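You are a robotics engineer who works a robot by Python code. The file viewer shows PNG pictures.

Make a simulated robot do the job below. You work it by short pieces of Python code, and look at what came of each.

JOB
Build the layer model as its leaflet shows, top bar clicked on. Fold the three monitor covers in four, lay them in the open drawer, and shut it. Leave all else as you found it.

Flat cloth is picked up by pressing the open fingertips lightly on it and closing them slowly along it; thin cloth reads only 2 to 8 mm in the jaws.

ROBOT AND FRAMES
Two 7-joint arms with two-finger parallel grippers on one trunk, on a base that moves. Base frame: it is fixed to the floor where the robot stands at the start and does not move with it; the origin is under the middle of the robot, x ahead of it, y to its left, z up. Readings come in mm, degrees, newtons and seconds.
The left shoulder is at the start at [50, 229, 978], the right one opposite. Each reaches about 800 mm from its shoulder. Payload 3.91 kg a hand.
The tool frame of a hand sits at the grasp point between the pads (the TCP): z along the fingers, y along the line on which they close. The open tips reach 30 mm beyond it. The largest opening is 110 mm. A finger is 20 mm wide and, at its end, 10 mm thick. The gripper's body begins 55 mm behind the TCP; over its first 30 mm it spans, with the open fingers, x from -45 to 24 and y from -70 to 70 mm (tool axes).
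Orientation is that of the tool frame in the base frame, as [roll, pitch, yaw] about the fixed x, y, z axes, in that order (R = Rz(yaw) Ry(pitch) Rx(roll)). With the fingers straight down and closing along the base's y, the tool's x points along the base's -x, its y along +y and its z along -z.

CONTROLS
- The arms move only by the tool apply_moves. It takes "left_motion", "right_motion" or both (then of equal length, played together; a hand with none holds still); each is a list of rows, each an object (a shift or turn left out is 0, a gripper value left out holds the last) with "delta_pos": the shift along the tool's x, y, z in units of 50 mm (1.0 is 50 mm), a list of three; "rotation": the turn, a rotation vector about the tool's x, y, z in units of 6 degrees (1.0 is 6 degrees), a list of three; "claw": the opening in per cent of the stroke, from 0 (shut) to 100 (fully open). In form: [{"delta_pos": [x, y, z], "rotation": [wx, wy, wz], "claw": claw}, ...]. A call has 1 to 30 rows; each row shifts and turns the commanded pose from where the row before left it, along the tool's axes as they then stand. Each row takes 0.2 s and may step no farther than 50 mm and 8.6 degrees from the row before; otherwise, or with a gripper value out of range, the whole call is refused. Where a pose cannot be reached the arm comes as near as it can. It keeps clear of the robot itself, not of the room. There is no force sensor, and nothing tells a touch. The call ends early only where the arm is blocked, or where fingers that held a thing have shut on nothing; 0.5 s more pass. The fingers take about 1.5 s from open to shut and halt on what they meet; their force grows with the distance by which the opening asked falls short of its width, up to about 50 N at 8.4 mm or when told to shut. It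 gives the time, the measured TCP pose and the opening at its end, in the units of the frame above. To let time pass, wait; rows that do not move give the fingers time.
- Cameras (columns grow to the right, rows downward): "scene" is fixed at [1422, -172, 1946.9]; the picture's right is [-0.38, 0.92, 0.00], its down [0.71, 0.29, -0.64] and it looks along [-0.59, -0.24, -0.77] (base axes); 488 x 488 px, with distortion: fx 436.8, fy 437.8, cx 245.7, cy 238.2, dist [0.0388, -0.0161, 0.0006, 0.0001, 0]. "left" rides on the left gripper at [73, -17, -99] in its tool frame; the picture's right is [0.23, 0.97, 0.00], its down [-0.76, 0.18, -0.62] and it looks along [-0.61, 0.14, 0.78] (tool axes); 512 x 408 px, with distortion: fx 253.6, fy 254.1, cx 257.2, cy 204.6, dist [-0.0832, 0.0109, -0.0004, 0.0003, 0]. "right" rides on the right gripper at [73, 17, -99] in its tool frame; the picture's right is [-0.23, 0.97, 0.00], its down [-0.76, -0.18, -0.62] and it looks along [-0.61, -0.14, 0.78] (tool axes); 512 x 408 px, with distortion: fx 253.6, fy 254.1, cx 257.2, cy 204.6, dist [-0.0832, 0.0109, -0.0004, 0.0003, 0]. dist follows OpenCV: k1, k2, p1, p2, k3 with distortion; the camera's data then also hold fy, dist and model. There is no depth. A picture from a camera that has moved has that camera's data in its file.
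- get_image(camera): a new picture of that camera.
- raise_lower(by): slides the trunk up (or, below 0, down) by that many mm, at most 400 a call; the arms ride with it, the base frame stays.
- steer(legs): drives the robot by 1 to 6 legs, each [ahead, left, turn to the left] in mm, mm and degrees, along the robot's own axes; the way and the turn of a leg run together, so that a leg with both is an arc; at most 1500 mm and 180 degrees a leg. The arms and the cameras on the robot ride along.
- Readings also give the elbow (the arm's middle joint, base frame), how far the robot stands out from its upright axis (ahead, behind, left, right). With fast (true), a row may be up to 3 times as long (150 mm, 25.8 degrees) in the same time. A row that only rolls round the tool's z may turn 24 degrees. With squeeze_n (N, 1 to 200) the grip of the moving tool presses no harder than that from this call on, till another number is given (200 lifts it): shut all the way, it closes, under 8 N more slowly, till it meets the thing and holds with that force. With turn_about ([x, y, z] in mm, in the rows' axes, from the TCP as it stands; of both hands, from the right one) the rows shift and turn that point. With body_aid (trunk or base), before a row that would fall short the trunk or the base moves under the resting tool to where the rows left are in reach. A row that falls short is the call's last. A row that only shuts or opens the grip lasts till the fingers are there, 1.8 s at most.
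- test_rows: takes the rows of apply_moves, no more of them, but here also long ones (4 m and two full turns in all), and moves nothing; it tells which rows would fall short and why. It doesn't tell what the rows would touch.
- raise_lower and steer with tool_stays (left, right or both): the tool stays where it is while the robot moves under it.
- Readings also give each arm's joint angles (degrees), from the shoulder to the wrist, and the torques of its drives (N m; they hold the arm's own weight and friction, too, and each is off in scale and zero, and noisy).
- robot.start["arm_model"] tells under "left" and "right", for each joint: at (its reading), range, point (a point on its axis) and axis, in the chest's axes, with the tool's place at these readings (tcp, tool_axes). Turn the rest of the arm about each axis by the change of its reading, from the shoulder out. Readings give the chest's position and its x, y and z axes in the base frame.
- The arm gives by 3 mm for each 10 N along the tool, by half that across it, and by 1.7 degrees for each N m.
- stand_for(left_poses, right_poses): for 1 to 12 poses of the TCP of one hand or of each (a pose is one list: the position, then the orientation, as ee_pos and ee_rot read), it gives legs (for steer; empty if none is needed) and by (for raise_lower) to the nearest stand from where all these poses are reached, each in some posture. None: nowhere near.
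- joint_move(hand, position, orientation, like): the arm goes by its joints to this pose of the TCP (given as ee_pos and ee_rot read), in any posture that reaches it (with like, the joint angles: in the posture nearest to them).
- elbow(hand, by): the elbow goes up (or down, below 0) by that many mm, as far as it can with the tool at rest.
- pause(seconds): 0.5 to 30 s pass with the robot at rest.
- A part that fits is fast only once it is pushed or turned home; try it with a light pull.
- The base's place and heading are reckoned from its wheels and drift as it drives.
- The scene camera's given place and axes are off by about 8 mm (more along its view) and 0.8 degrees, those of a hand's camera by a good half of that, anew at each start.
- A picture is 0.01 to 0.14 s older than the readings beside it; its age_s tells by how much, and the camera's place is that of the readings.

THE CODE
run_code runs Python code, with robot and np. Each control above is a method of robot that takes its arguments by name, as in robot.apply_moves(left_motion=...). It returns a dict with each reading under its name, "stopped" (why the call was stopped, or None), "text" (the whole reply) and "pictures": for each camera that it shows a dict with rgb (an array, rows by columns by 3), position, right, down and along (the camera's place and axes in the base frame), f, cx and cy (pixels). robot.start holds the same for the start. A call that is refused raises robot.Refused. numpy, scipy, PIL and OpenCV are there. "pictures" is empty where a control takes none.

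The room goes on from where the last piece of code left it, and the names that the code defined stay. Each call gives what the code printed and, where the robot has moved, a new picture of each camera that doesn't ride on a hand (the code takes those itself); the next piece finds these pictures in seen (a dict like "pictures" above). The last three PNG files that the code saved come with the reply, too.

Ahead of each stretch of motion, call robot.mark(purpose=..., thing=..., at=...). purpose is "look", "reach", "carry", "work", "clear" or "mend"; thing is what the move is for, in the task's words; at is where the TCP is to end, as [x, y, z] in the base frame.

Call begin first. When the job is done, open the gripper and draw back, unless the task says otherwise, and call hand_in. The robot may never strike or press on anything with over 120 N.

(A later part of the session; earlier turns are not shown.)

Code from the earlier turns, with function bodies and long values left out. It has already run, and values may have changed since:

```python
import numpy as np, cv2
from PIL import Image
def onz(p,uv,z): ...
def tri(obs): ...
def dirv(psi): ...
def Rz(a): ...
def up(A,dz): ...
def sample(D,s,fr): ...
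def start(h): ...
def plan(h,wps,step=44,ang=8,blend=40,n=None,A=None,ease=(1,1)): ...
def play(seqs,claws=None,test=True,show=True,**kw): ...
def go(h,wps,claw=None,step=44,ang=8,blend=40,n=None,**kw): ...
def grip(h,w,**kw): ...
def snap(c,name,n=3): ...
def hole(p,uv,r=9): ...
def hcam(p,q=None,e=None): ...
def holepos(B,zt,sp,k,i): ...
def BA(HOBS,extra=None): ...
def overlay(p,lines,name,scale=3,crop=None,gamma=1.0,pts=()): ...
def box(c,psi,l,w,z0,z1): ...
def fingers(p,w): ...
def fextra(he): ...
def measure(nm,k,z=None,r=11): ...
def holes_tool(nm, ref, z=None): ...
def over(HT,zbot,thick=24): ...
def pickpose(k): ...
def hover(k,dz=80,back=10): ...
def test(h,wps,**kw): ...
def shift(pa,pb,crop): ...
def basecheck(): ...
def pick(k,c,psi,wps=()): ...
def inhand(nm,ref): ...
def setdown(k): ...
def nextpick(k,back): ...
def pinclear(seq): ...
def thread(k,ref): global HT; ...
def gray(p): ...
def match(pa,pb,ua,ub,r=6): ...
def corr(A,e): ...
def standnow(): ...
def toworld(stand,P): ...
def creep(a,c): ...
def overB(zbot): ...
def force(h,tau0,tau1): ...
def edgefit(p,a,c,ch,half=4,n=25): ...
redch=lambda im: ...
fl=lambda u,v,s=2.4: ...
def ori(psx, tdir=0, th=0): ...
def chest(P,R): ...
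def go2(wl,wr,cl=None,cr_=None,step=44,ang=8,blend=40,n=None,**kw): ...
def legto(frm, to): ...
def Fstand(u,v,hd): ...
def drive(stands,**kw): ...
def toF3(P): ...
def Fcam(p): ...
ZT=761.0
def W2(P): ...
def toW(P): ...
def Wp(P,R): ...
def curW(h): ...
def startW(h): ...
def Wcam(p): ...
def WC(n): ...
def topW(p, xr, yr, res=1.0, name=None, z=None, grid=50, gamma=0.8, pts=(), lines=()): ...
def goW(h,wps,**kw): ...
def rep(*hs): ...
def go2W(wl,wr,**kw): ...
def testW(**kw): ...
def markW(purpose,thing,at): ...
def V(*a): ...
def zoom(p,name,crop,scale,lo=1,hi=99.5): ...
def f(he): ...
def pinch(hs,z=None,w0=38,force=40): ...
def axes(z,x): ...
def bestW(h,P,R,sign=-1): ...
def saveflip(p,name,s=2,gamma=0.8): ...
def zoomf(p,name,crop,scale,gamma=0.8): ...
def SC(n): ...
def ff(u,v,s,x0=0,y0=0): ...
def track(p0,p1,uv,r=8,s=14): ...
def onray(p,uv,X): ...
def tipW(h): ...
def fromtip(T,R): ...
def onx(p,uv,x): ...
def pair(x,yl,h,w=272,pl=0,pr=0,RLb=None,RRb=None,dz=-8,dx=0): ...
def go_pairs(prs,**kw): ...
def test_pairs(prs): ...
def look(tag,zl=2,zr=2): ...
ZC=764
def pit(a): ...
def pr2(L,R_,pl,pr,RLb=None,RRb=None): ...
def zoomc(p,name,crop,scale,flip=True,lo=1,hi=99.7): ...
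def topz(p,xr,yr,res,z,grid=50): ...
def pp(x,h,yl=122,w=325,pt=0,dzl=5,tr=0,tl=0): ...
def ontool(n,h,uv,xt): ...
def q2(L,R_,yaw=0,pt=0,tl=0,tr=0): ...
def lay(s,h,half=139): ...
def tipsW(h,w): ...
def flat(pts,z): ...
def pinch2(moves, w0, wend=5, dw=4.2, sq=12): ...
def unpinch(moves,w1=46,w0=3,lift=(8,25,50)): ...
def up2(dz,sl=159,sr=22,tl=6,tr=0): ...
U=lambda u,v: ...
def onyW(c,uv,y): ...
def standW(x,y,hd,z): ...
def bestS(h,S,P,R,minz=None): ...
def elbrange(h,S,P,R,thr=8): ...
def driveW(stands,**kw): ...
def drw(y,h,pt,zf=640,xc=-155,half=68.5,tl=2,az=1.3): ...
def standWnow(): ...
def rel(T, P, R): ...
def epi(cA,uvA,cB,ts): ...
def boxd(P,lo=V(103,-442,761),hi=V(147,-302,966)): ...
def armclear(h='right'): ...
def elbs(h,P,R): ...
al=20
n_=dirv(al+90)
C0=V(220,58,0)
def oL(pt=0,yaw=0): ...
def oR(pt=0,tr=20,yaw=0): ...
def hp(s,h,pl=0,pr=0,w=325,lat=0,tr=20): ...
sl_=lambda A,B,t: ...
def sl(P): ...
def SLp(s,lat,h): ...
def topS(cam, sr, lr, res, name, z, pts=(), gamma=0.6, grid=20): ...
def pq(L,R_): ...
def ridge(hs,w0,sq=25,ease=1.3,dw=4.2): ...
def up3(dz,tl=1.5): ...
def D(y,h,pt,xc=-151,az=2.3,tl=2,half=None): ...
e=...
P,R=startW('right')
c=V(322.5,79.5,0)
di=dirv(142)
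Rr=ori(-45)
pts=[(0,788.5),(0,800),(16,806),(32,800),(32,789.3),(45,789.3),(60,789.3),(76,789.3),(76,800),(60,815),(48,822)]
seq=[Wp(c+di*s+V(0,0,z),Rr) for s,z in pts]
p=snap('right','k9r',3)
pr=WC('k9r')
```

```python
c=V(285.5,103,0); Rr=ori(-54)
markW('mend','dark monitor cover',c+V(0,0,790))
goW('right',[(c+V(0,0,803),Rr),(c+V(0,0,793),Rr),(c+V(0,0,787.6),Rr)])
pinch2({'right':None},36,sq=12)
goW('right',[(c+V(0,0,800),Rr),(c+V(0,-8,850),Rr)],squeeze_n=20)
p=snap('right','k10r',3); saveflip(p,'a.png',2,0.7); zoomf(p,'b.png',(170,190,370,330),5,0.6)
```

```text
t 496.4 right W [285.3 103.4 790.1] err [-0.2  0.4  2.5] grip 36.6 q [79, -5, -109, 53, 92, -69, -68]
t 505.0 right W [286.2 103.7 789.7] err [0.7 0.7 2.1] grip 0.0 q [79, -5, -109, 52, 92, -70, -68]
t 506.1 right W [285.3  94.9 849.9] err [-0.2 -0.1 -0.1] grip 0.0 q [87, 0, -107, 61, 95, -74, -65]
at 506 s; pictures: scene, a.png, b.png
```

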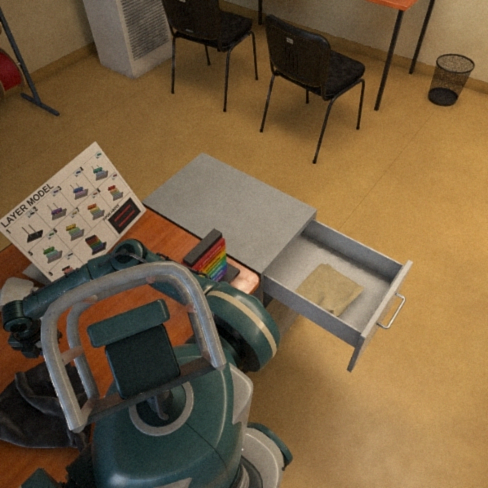

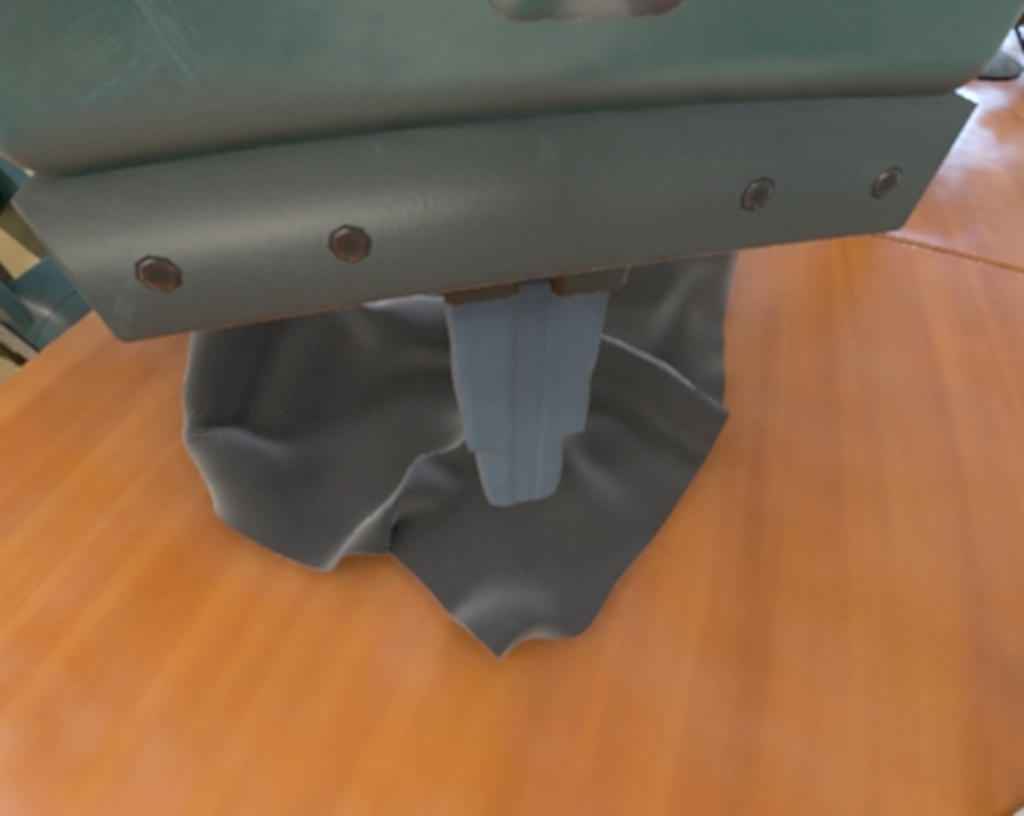

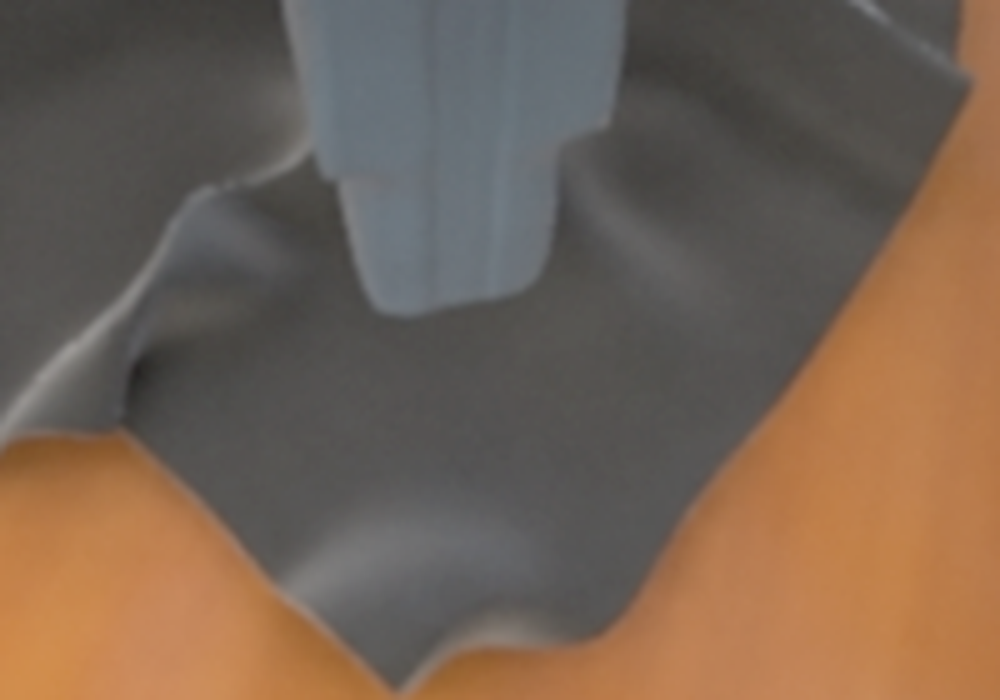

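```python
pr=WC('k10r')
topW(pr,(220,390),(20,190),0.2,'b.png',z=ZC,gamma=0.6,grid=20)
p=snap('right','k10r',8)
a=p['rgb'][::-1,::-1][275:345,205:315].astype(float)
a=np.clip((a-45)/(150-45),0,1)**0.7
Image.fromarray((a*255).astype(np.uint8)).resize((1100,700),Image.BICUBIC).save('a.png')
```

```text
at 506 s; pictures: b.png, a.png
```

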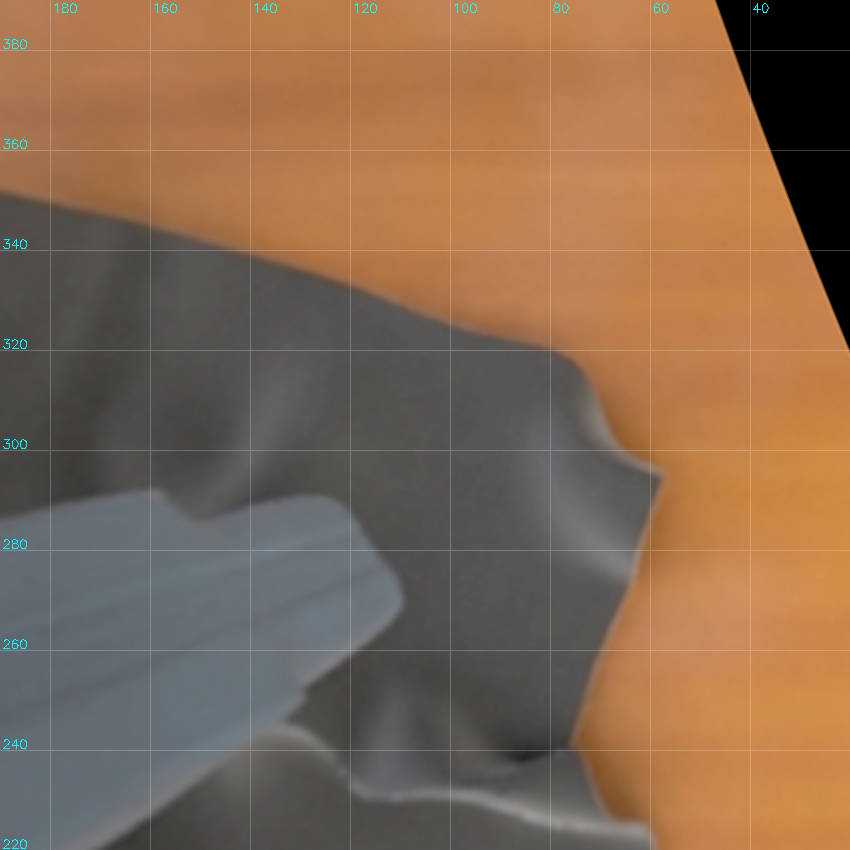

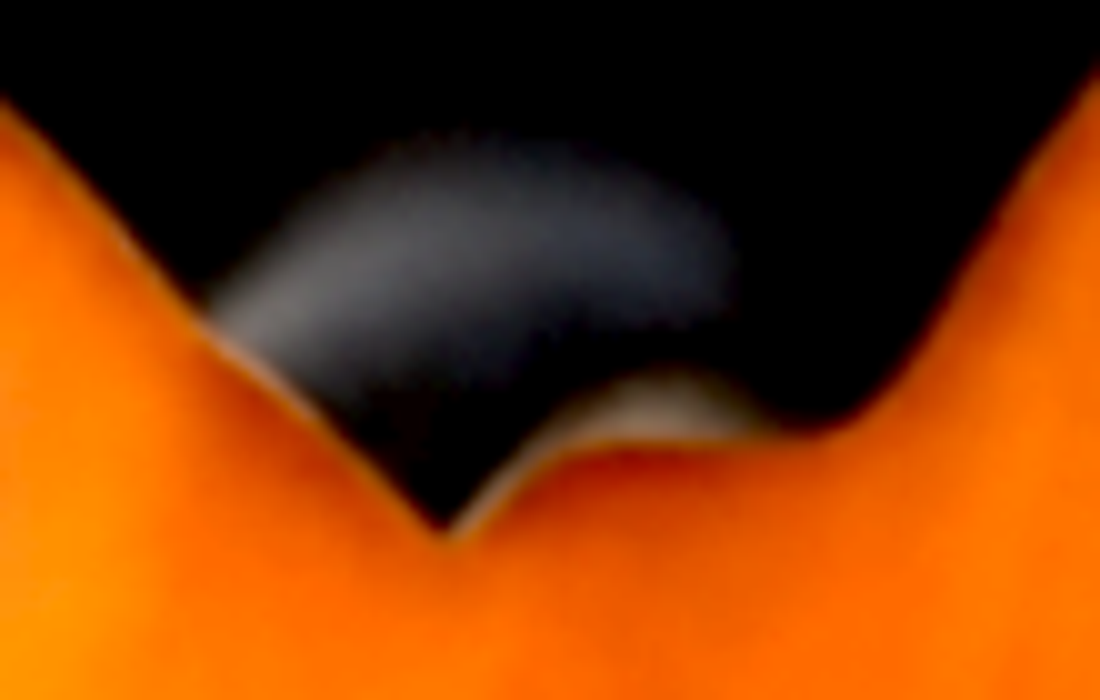

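```python
c=V(294.6,84.5,0); Rr=ori(-60)
markW('reach','dark monitor cover',c+V(0,0,790))
goW('right',[(c+V(-4,4,832),ori(-57)),(c+V(0,0,812),Rr),(c+V(0,0,802),Rr),(c+V(0,0,794),Rr),(c+V(0,0,787.4),Rr)],claw=35)
P,R=startW('right')
markW('mend','dark monitor cover',c+V(0,0,790))
play({'right':[Wp(P,R)]*3},{'right':[31,27,22]},test=False,show=False,squeeze_n=12); rep('right')
p=snap('right','k11r',2); zoomf(p,'b.png',(170,190,370,330),5,0.6)
```

```text
t 507.3 right W [294.7  84.7 789.9] err [0.1 0.2 2.5] grip 35.1 q [79, -2, -108, 53, 92, -69, -64]
t 508.5 right W [294.8  85.1 789.9] err [0.2 0.6 2.5] grip 20.7 q [79, -2, -108, 53, 92, -69, -64]
at 509 s; pictures: scene, b.png
```

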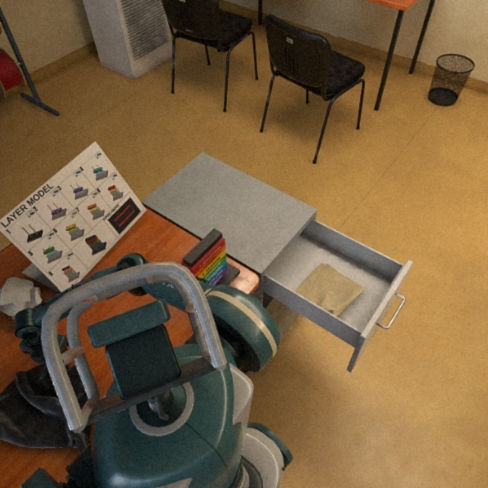

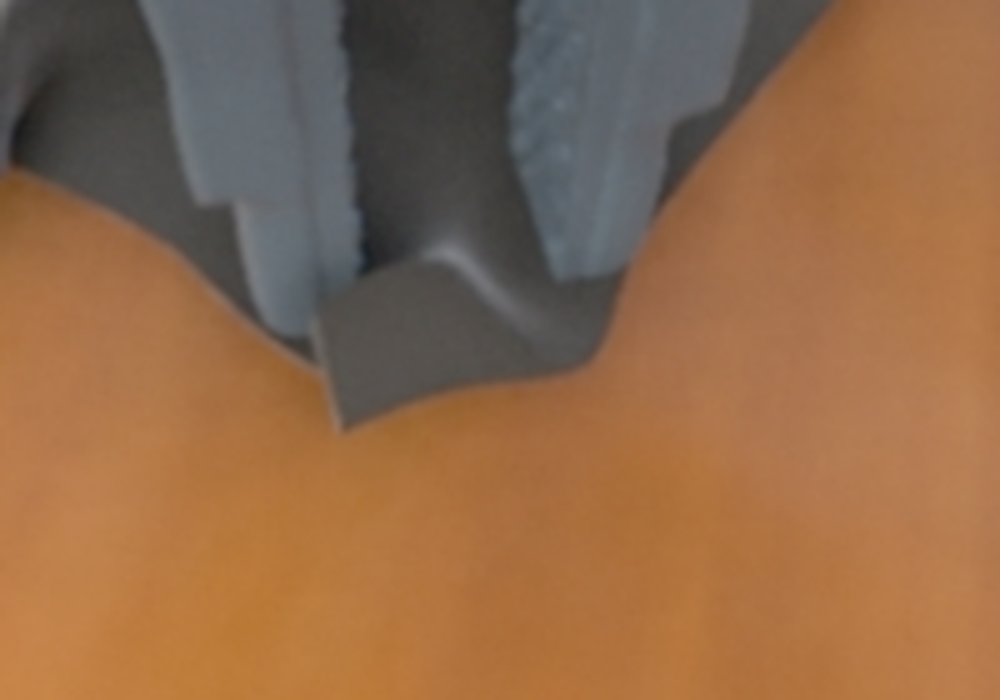

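```python
P,R=startW('right')
play({'right':[Wp(P,R)]*6},{'right':[17.5,13,9,0,0,0]},test=False,show=False,squeeze_n=12); rep('right')
p=snap('right','k12r',2); zoomf(p,'b.png',(170,190,370,330),5,0.6)
```

```text
t 520.1 right W [294.5  85.3 789.7] err [-0.1  0.8  2.3] grip 4.4 q [79, -2, -108, 53, 92, -69, -64]
at 520 s; pictures: scene, b.png
```

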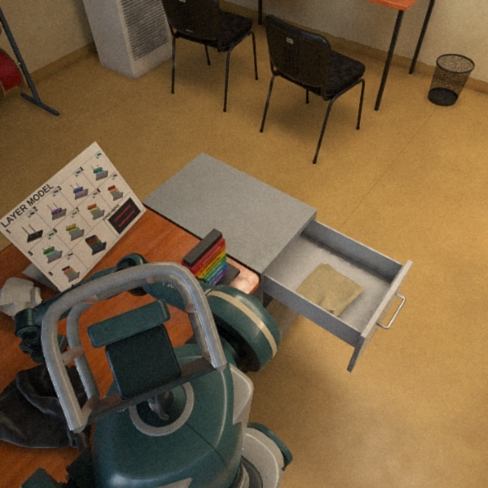

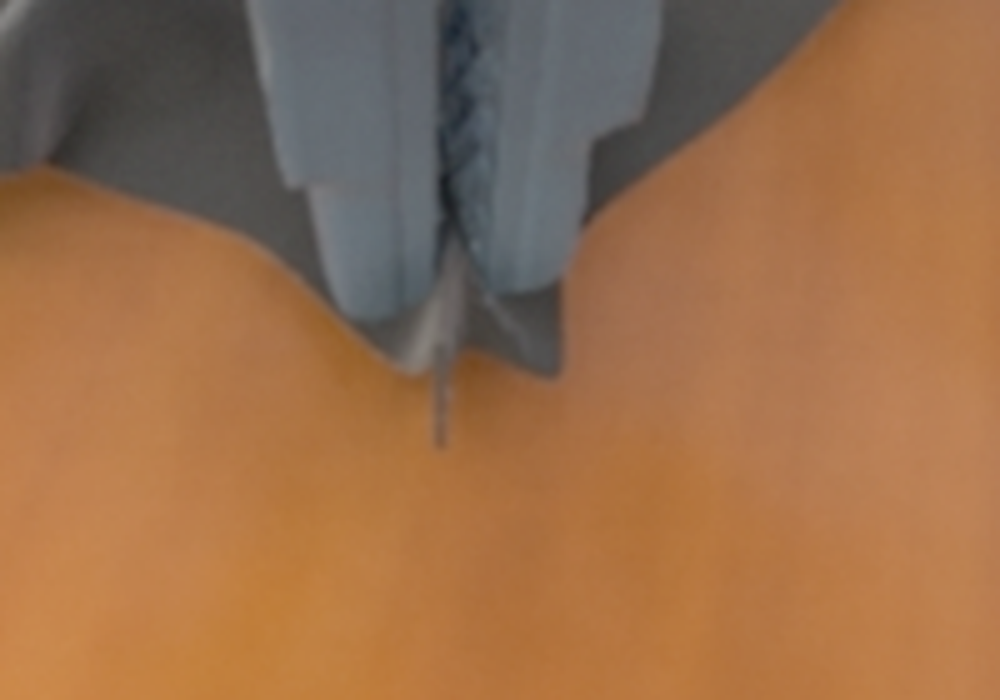

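```python
def o1L(pt=0): return Rz(al)@pit(pt)@ori(45)
def o1R(pt=0): return Rz(al)@pit(pt)@ori(-45)
def h1(s,h,w=290,pt=0,lat=0,ds=0):
    c=C0+e*s+n_*lat
    return fromtip(c+n_*w/2+e*ds+V(0,0,ZT+h+5),o1L(pt)),fromtip(c-n_*w/2-e*ds+V(0,0,ZT+h),o1R(pt))
prs=[(fromtip(V(320,333,835),ori(50)),fromtip(V(296,80,790),ori(-58))),
     (fromtip(V(300,300,940),ori(55)),fromtip(V(320,35,930),ori(-45))),
     h1(100,300,278),h1(115,395,285)]
print(testW(left=[a for a,b in prs],right=[b for a,b in prs]))
markW('work','dark monitor cover',prs[-1][1][0])
go_pairs(prs,squeeze_n=20)
robot.pause(seconds=0.8)
look('k13')
```

```text
right hand would fall short: row 4 (row 4: joint 4 at its end (1 is at the shoulder); short by 8.0 mm and 0.0 degrees; the last pose is in reach with the trunk moved by 50.0 mm; with body_aid the robot looks for a place from which the rows are in reach)
NOT RUN: right hand would fall short: row 12 (row 12: the arm is stretched; short by 8.0 mm and 0.0 degrees; the last pose is in reach with the trunk moved by 50.0 mm; with body_aid the robot looks for a place from which the rows are in reach)
at 521 s; pictures: scene, a.png, b.png, c.png
```

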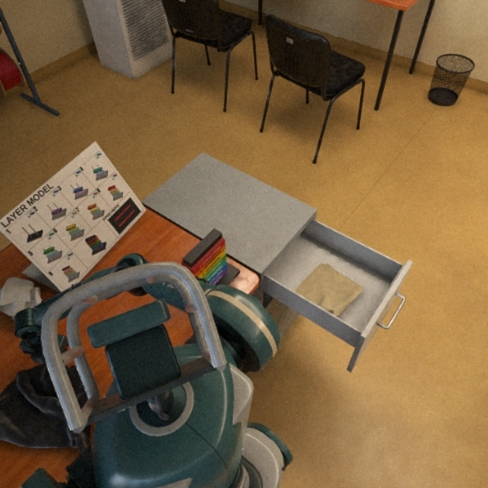

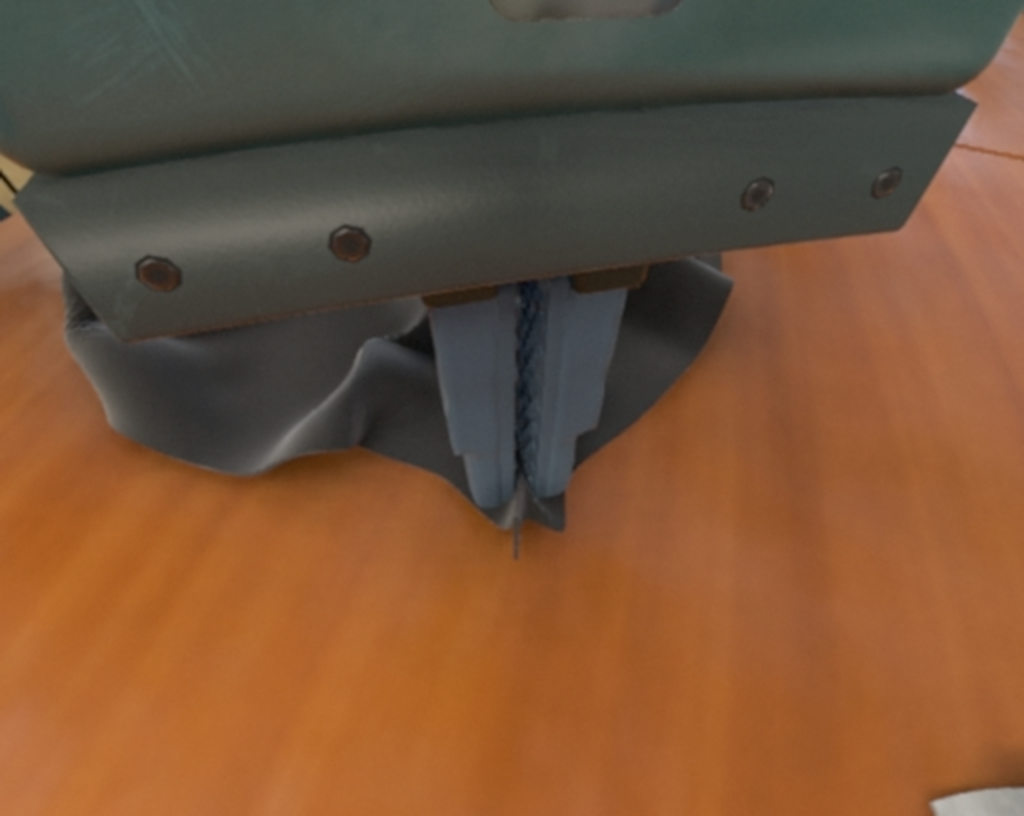

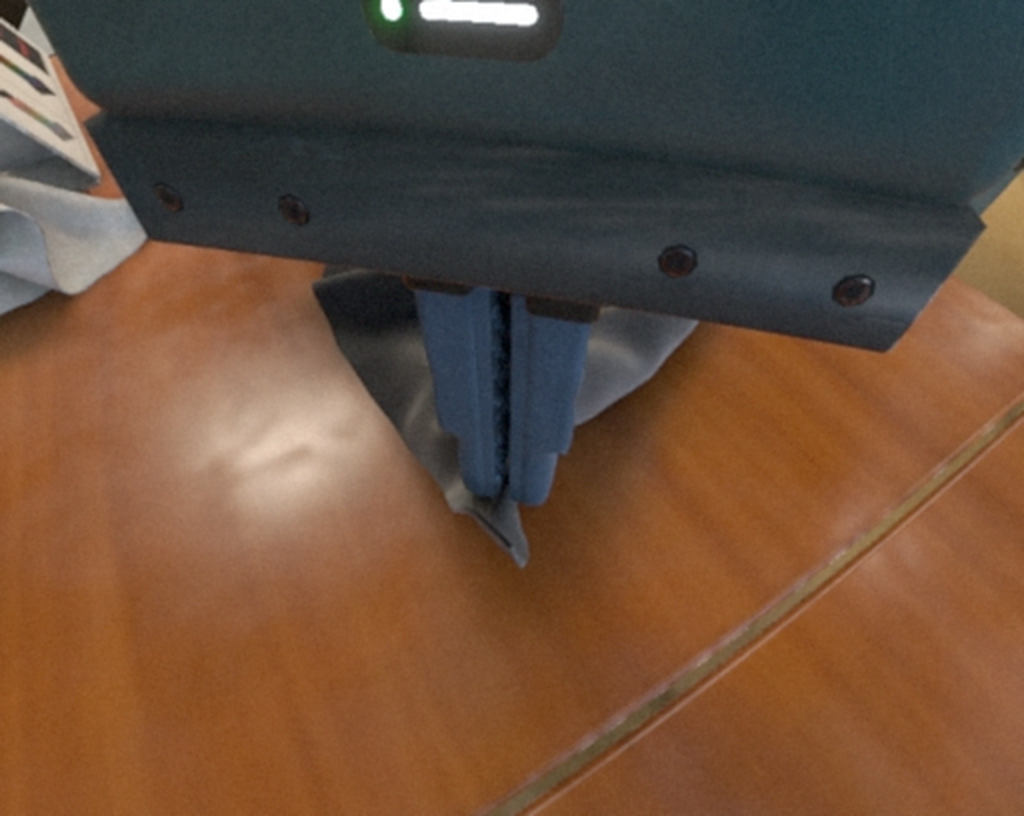

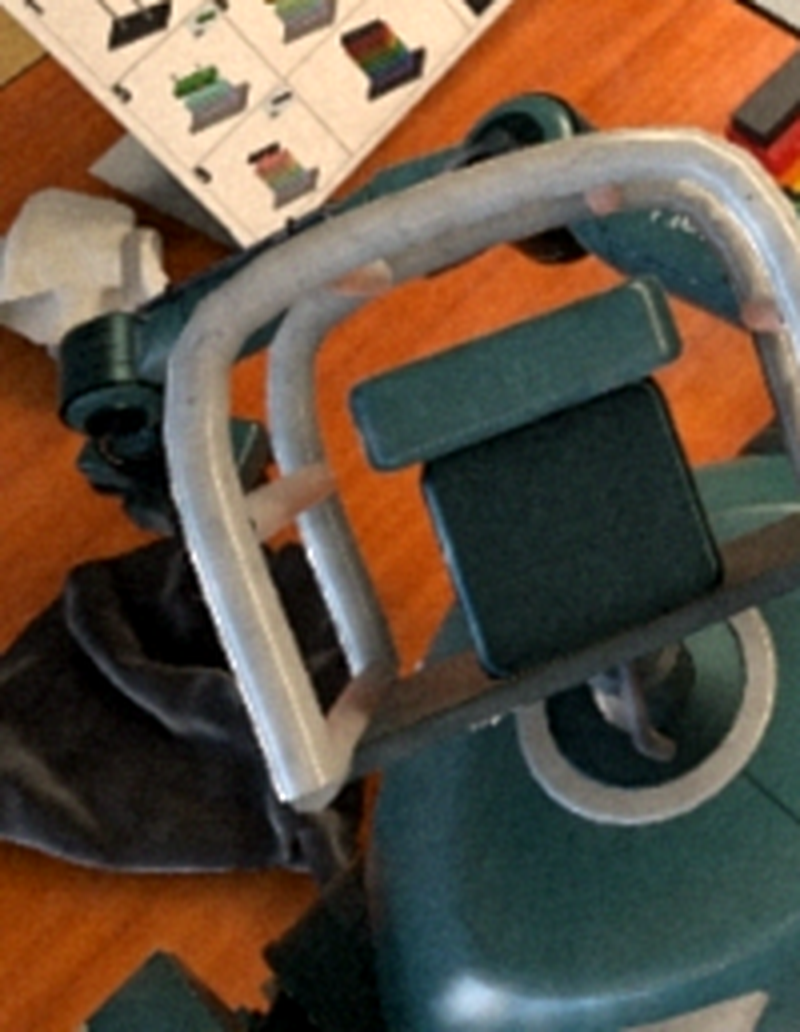

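```python
prs=[(fromtip(V(320,333,835),ori(50)),fromtip(V(296,80,790),ori(-58))),
     (fromtip(V(300,300,940),ori(55)),fromtip(V(320,35,930),ori(-45))),
     h1(100,300,278,6),h1(110,395,285,12)]
print(testW(left=[a for a,b in prs],right=[b for a,b in prs]))
markW('work','dark monitor cover',prs[-1][1][0])
if go_pairs(prs,squeeze_n=20):
    look('k13')
```

```text
every row is in reach
t 523.9 left W [ 269.4  227.5 1191. ] err [0.7 0.1 0.7] grip 2.2 q [126, 32, -100, 85, 108, -98, -63]
t 523.9 right W [ 366.2  -40.  1185.6] err [-0.   0.4  0.3] grip 2.2 q [114, 13, -92, 51, 102, -96, -116]
at 525 s; pictures: scene, a.png, b.png, c.png
```

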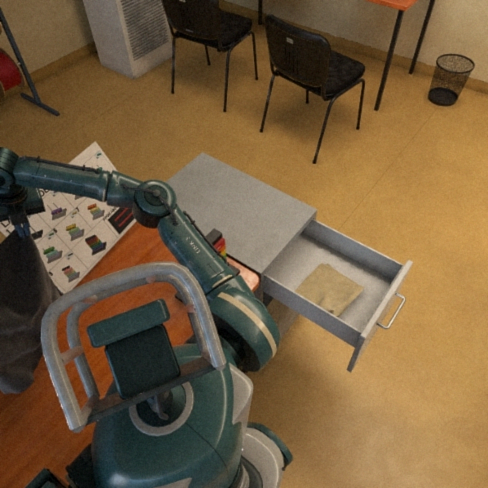

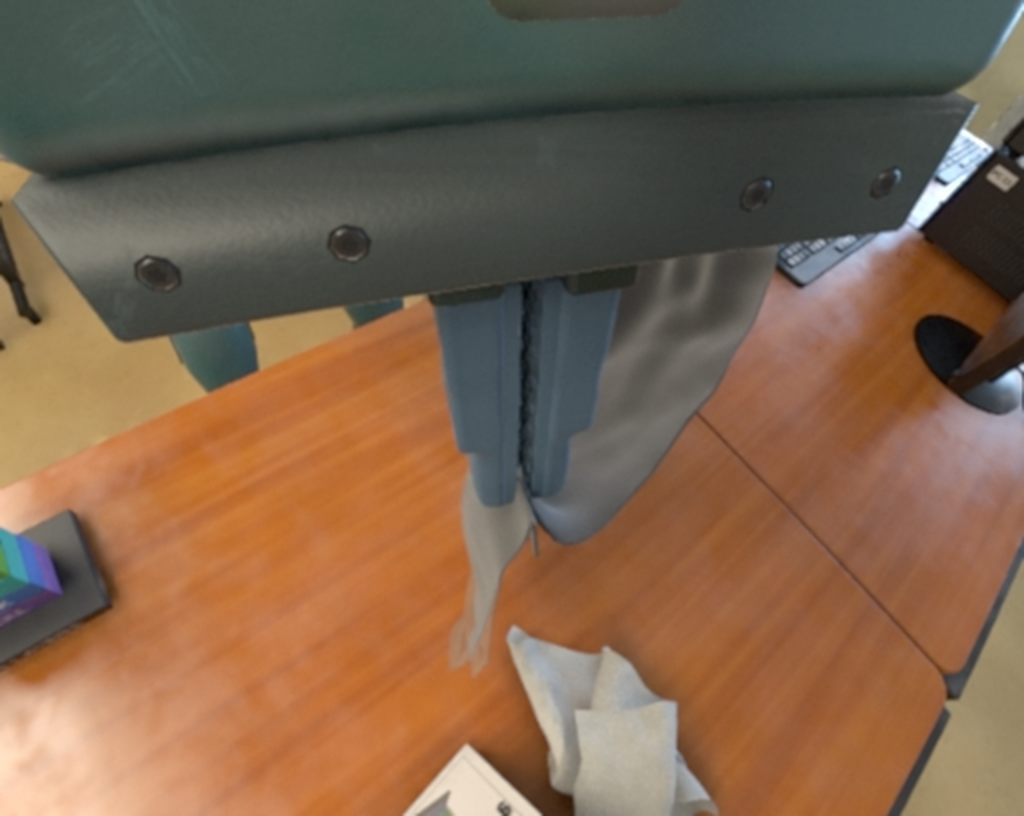

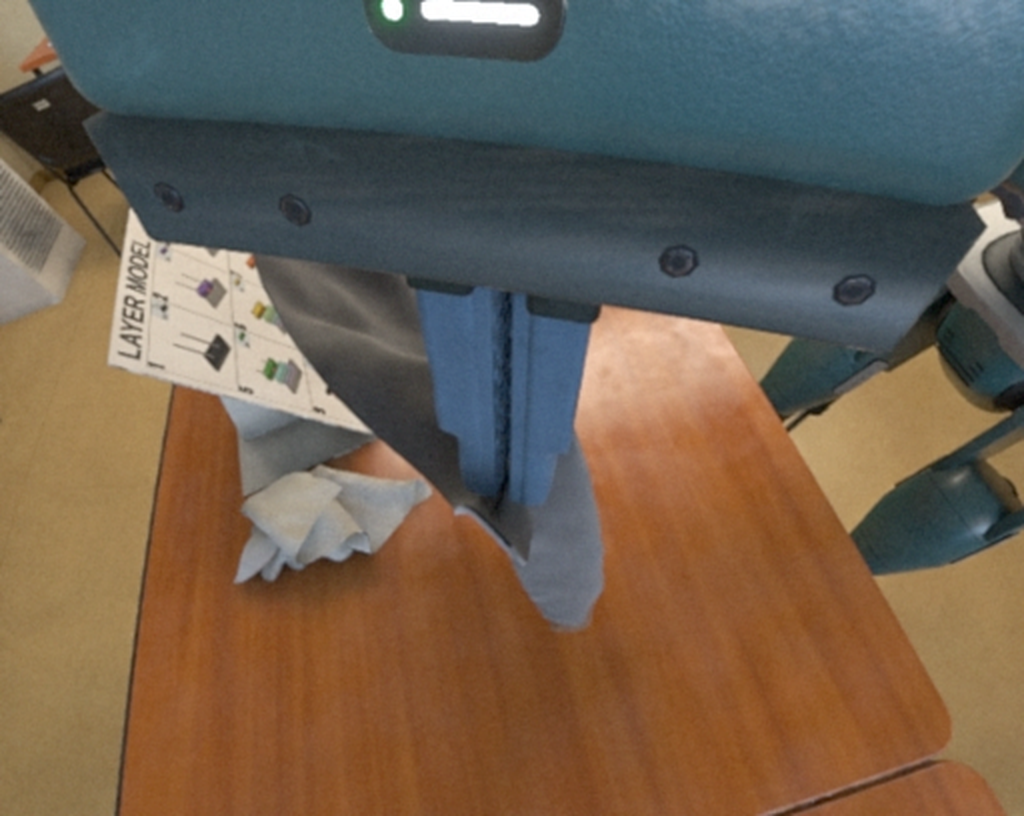

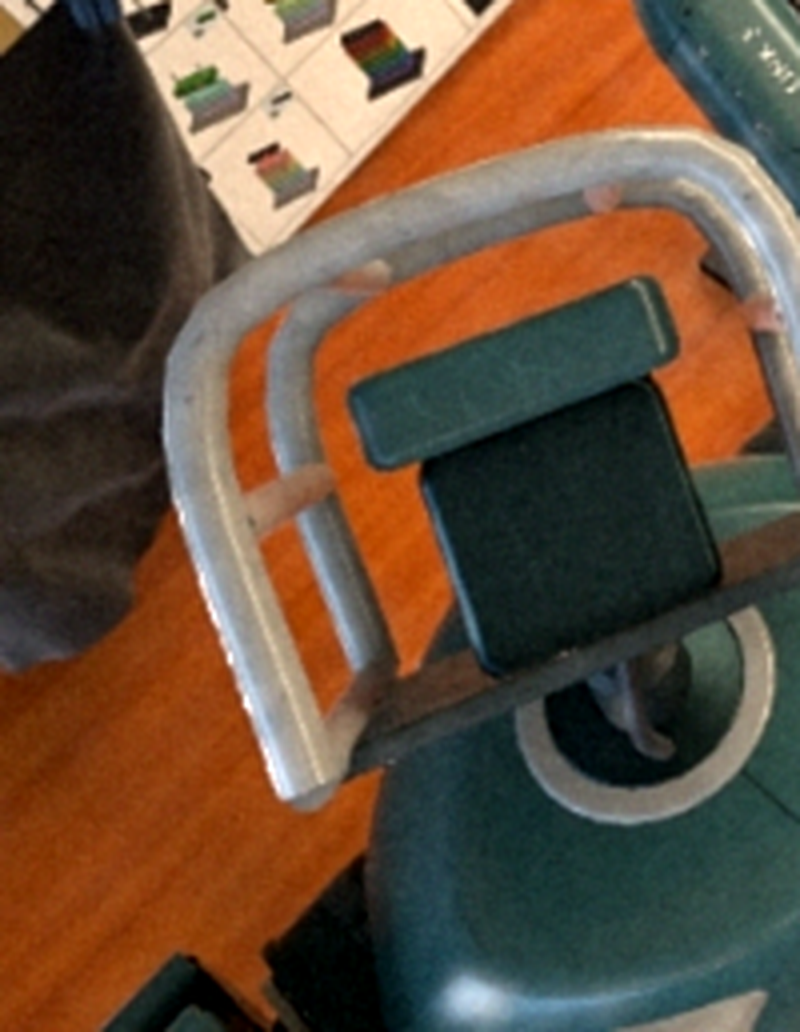

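```python
look('k14')
pl=WC('k14l'); pr=WC('k14r')
from scipy.interpolate import interp1d
cl=np.array([(455,508),(410,465),(370,428),(330,385),(295,340),(270,300),(255,256)],float)
cr_=np.array([(600,530),(650,470),(700,410),(735,352),(760,305),(778,248)],float)
def dens(c,n=200):
    t=np.r_[0,np.cumsum(np.linalg.norm(np.diff(c,axis=0),axis=1))]; return interp1d(t,c,axis=0,kind='quadratic')(np.linspace(0,t[-1],n))
for uv in cl:
    best_=None
    for w in dens(cr_,80):
        X,res=tri([(pl,ff(*uv,2)),(pr,ff(*w,2))]); er=np.abs(res).sum()
        if best_ is None or er<best_[0]: best_=(er,X,w)
    print(uv,round(best_[0],1),sl(best_[1]),best_[2].round())
for uv in cl: print(sl(onz(pl,ff(*uv,2),ZT+375)),end=' ')
print()
for uv in cr_: print(sl(onz(pr,ff(*uv,2),ZT+375)),end=' ')
```

```text
[455. 508.] 28.2 [158.  -0. 109.] [600. 530.]
[410. 465.] 15.6 [160. -29. 165.] [600. 530.]
[370. 428.] 3.0 [162. -50. 209.] [600. 530.]
[330. 385.] 0.2 [161. -41. 282.] [646. 474.]
[295. 340.] 0.2 [160. -38. 333.] [688. 426.]
[270. 300.] 0.0 [157. -38. 364.] [715. 387.]
[255. 256.] 0.2 [153. -70. 372.] [691. 422.]
[131. 130. 375.] [136. 105. 375.] [142.  81. 375.] [148.  50. 375.] [153.  13. 375.] [155. -23. 375.] [152. -65. 375.] 
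[ 142. -132.  375.] [ 147. -101.  375.] [154. -64. 375.] [156. -24. 375.] [158.  15. 375.] [155.  68. 375.]
at 528 s; pictures: a.png, b.png, c.png
```

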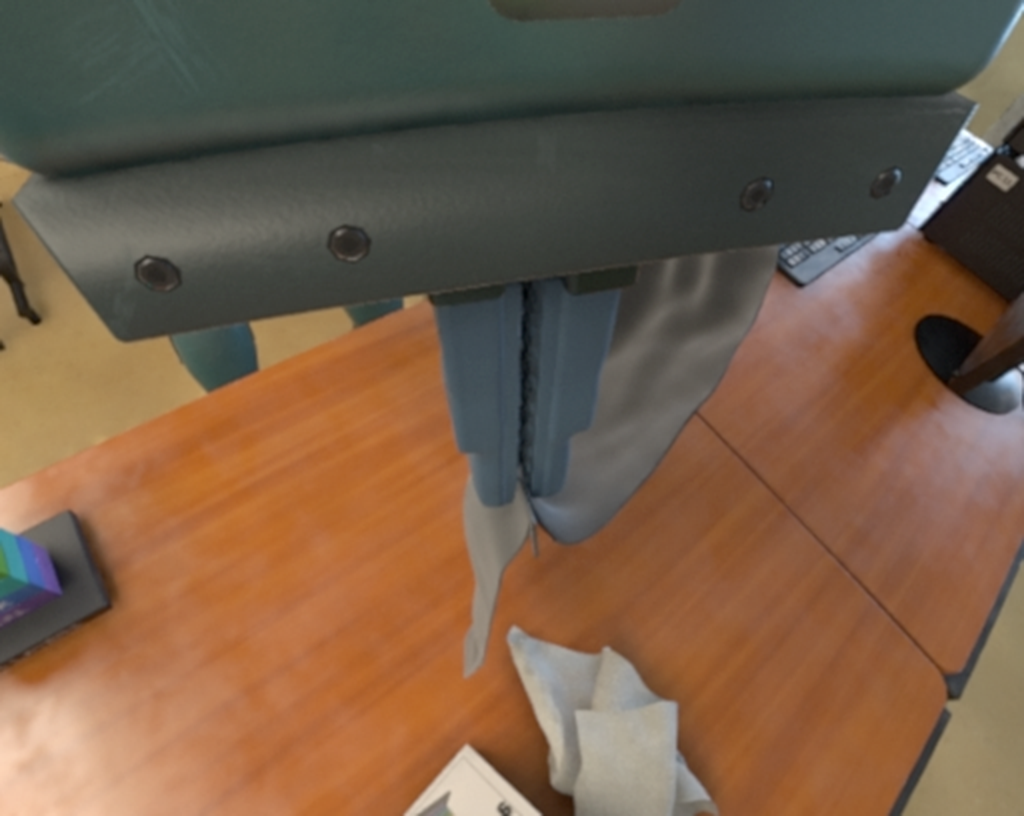

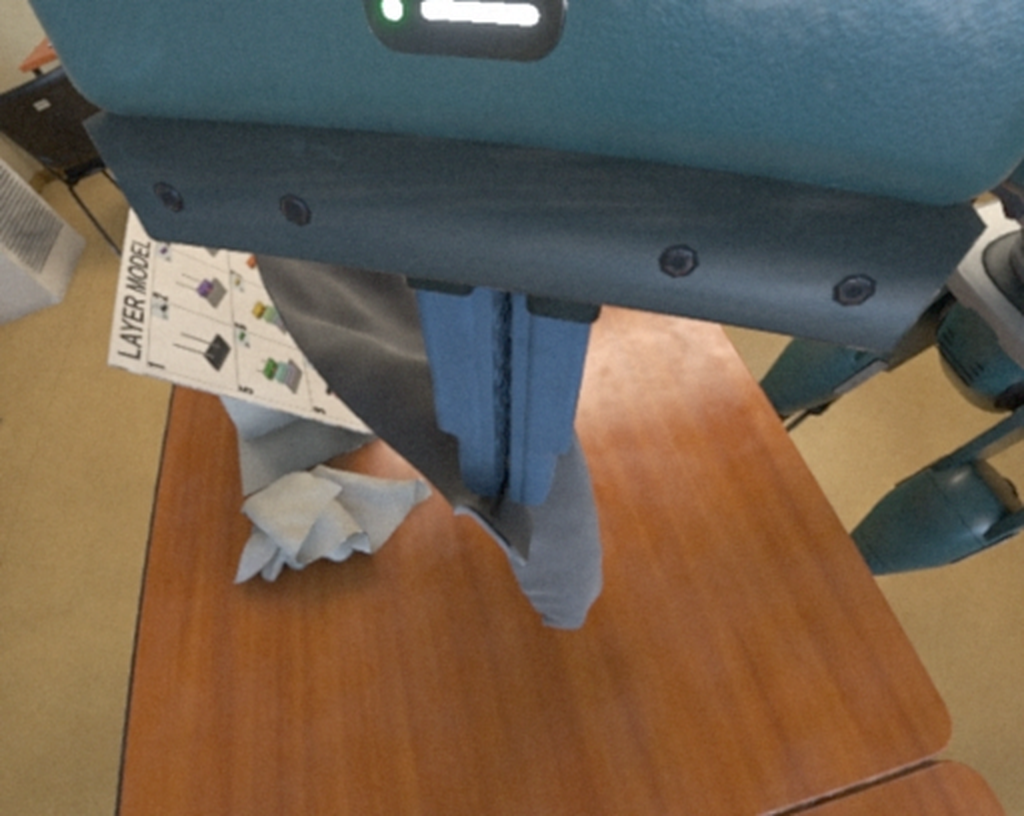

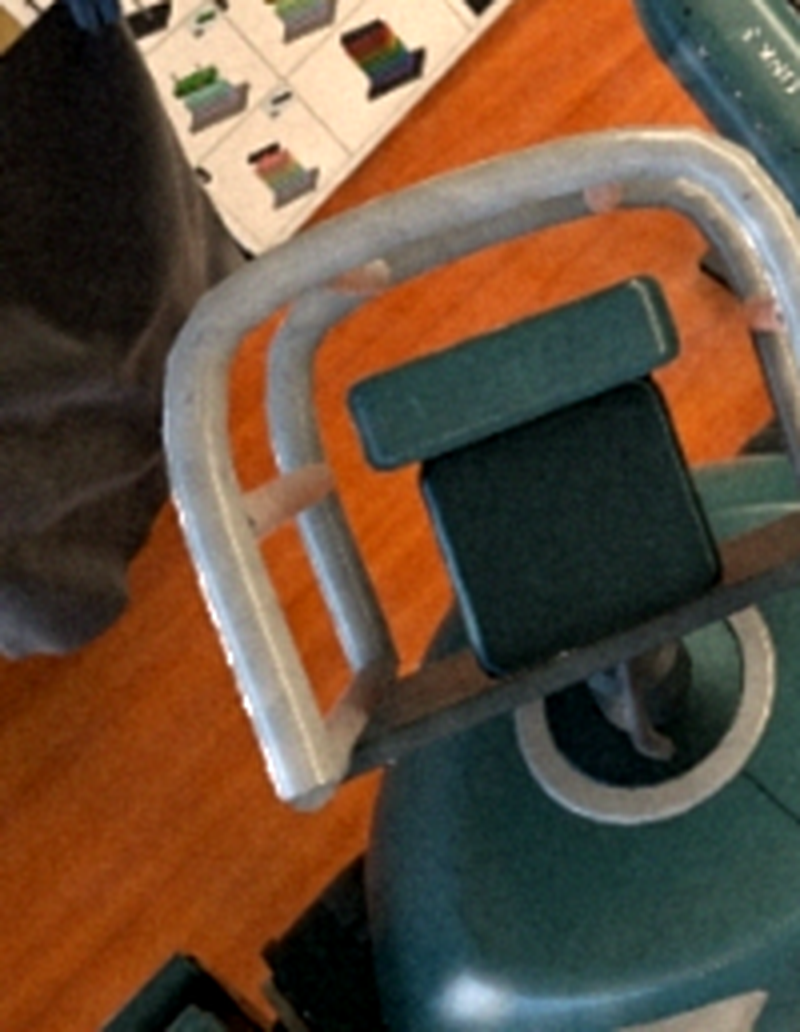

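```python
prs=[h1(106,370,298,12),h1(92,340,300,11),h1(55,300,300,9),h1(0,245,300,6),h1(-60,190,300,3),h1(-112,148,300,0)]
print(testW(left=[a for a,b in prs],right=[b for a,b in prs]))
import inspect; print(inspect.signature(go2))
markW('work','dark monitor cover',prs[-1][1][0])
```

```text
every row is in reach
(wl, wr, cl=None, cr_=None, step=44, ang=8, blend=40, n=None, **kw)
at 528 s; pictures: scene
```

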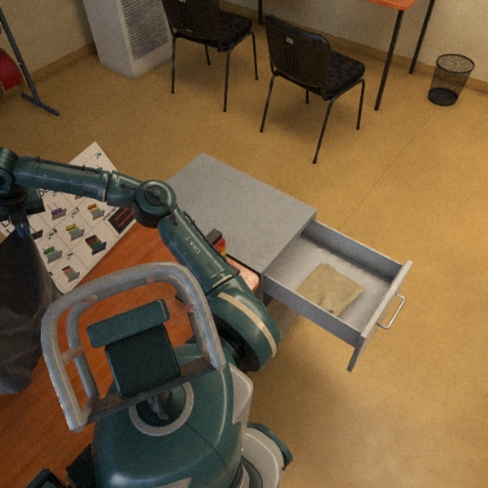

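```python
if go_pairs(prs,step=26,blend=25):
    print(armclear('right'))
    look('k15')
    pl=WC('k15l'); pr=WC('k15r')
    a=topS(pl,(-160,160),(-230,230),0.5,None,ZC,gamma=0.6); b=topS(pr,(-160,160),(-230,230),0.5,None,ZC,gamma=0.7)
    Image.fromarray(np.vstack([a,b])).save('c.png')
```

```text
t 531.3 left W [ 64.2 161.5 944.7] err [0.8 0.8 0.7] grip 2.2 q [107, 34, -110, 134, 93, -73, -18]
t 531.3 right W [ 165.6 -121.2  938.3] err [-0.5  0.  -0.7] grip 2.2 q [99, 48, -105, 118, 92, -80, -87]
(array([  34., -387., 1180.]), 168)
at 532 s; pictures: scene, a.png, b.png, c.png
```

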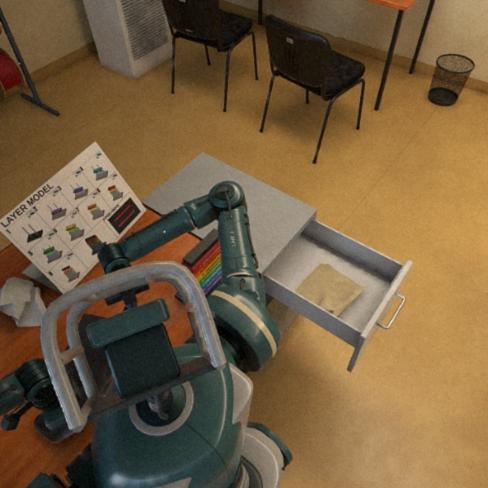

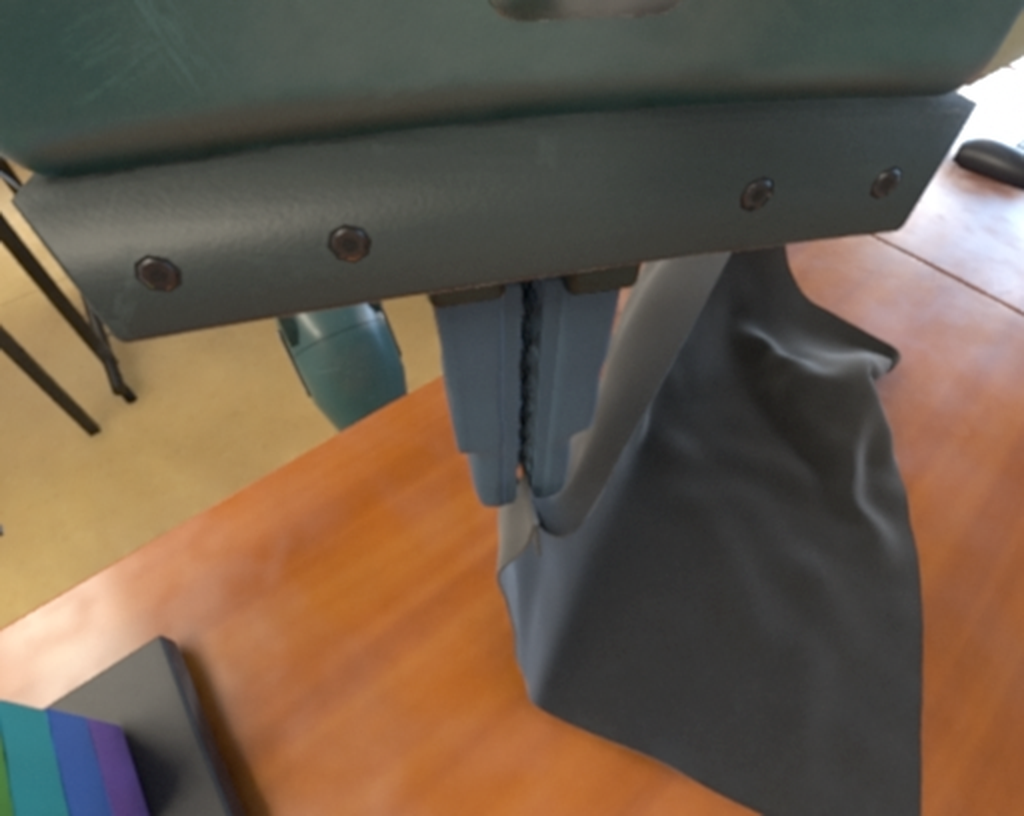

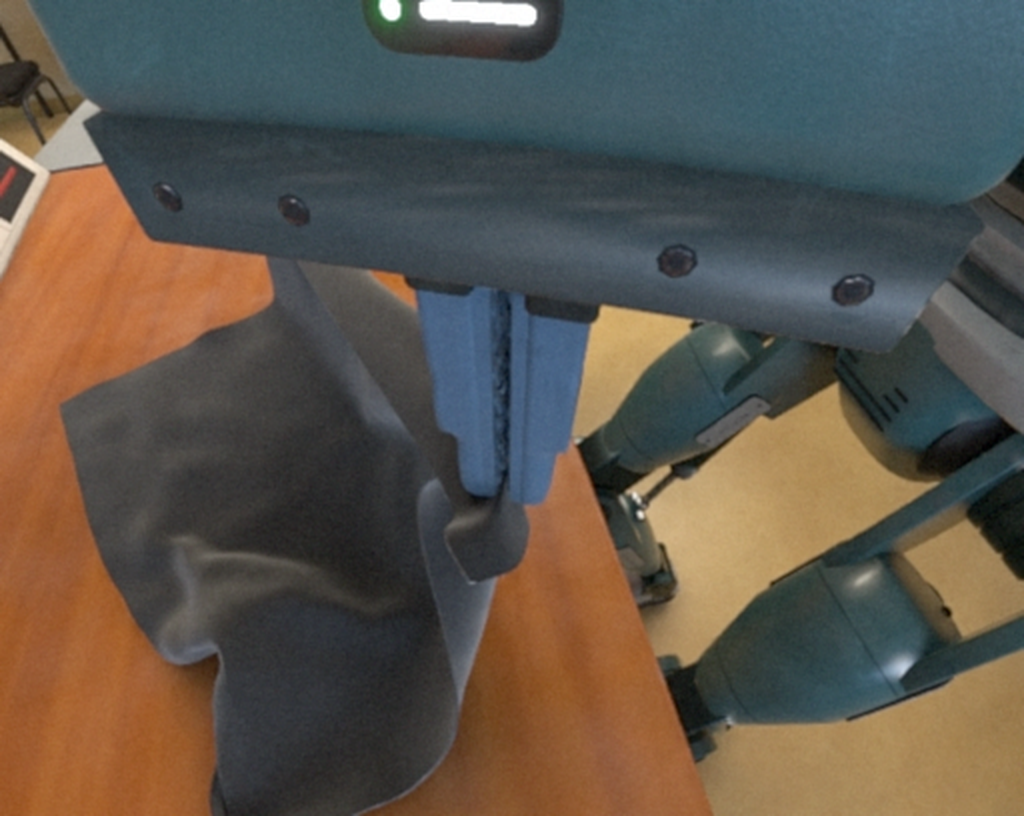

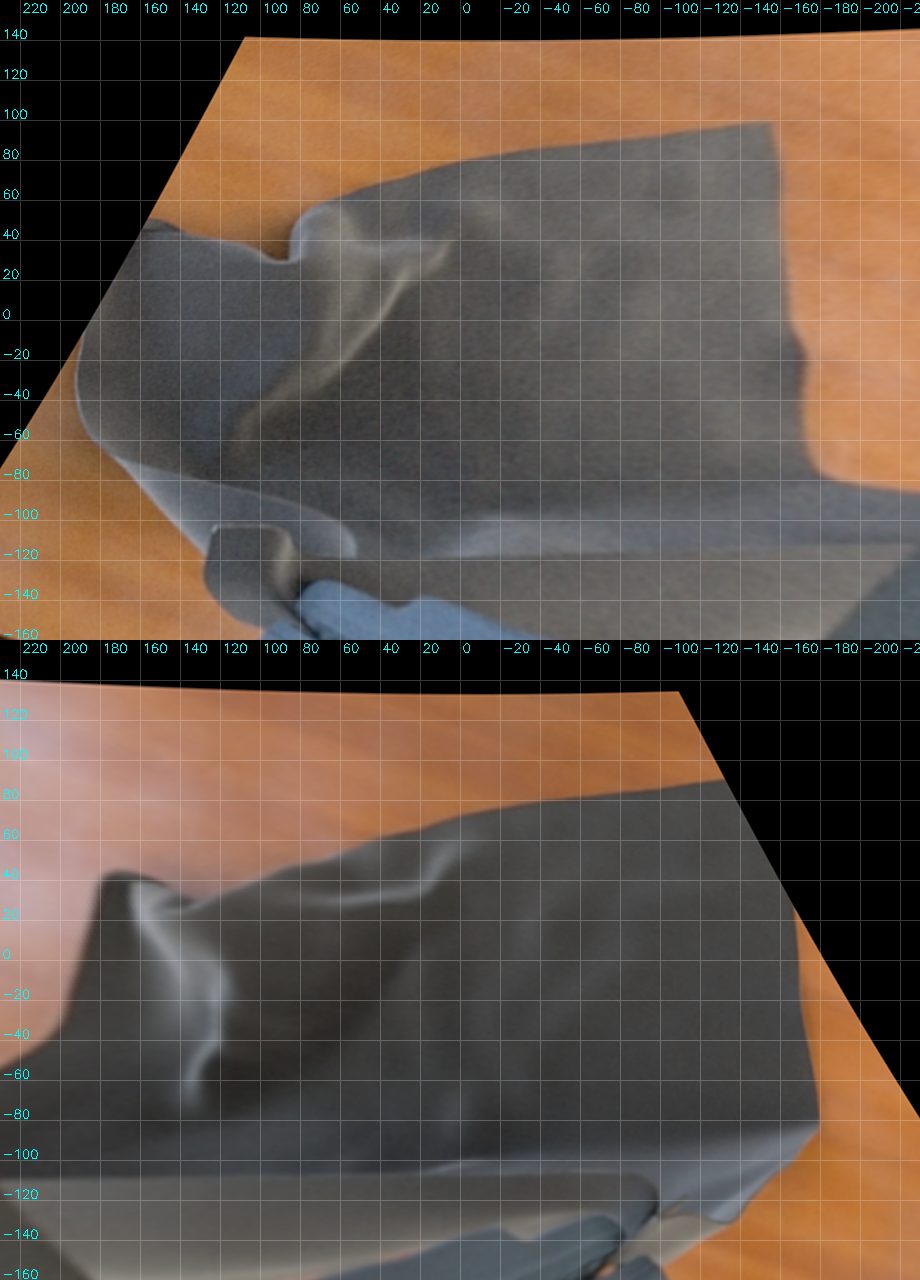

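```python
def h1(s,h,w=300,pt=0,lat=0,ds=0,yl=0,yr=0,dh=0):
    c=C0+e*s+n_*lat
    return fromtip(c+n_*w/2+e*ds+V(0,0,ZT+h+5+dh),Rz(al)@pit(pt)@ori(45+yl)),fromtip(c-n_*w/2-e*ds+V(0,0,ZT+h),Rz(al)@pit(pt)@ori(-45+yr))
prs=[h1(-40,215,300,4,yl=-6),h1(50,305,301,10,yl=-16),h1(128,372,302,16,yl=-25)]
print(testW(left=[a for a,b in prs],right=[b for a,b in prs]))
markW('mend','dark monitor cover',prs[-1][1][0])
if go_pairs(prs,step=34,blend=25):
    import time; time.sleep(1.5)
    look('k16')
```

```text
every row is in reach
t 534.8 left W [ 281.9  240.7 1167. ] err [ 1.  -0.1  0.2] grip 2.2 q [123, 35, -100, 89, 101, -95, -87]
t 534.8 right W [ 384.6  -42.2 1161.6] err [ 0.4  0.7 -0.2] grip 2.2 q [112, 15, -93, 54, 100, -90, -116]
at 537 s; pictures: scene, a.png, b.png, c.png
```

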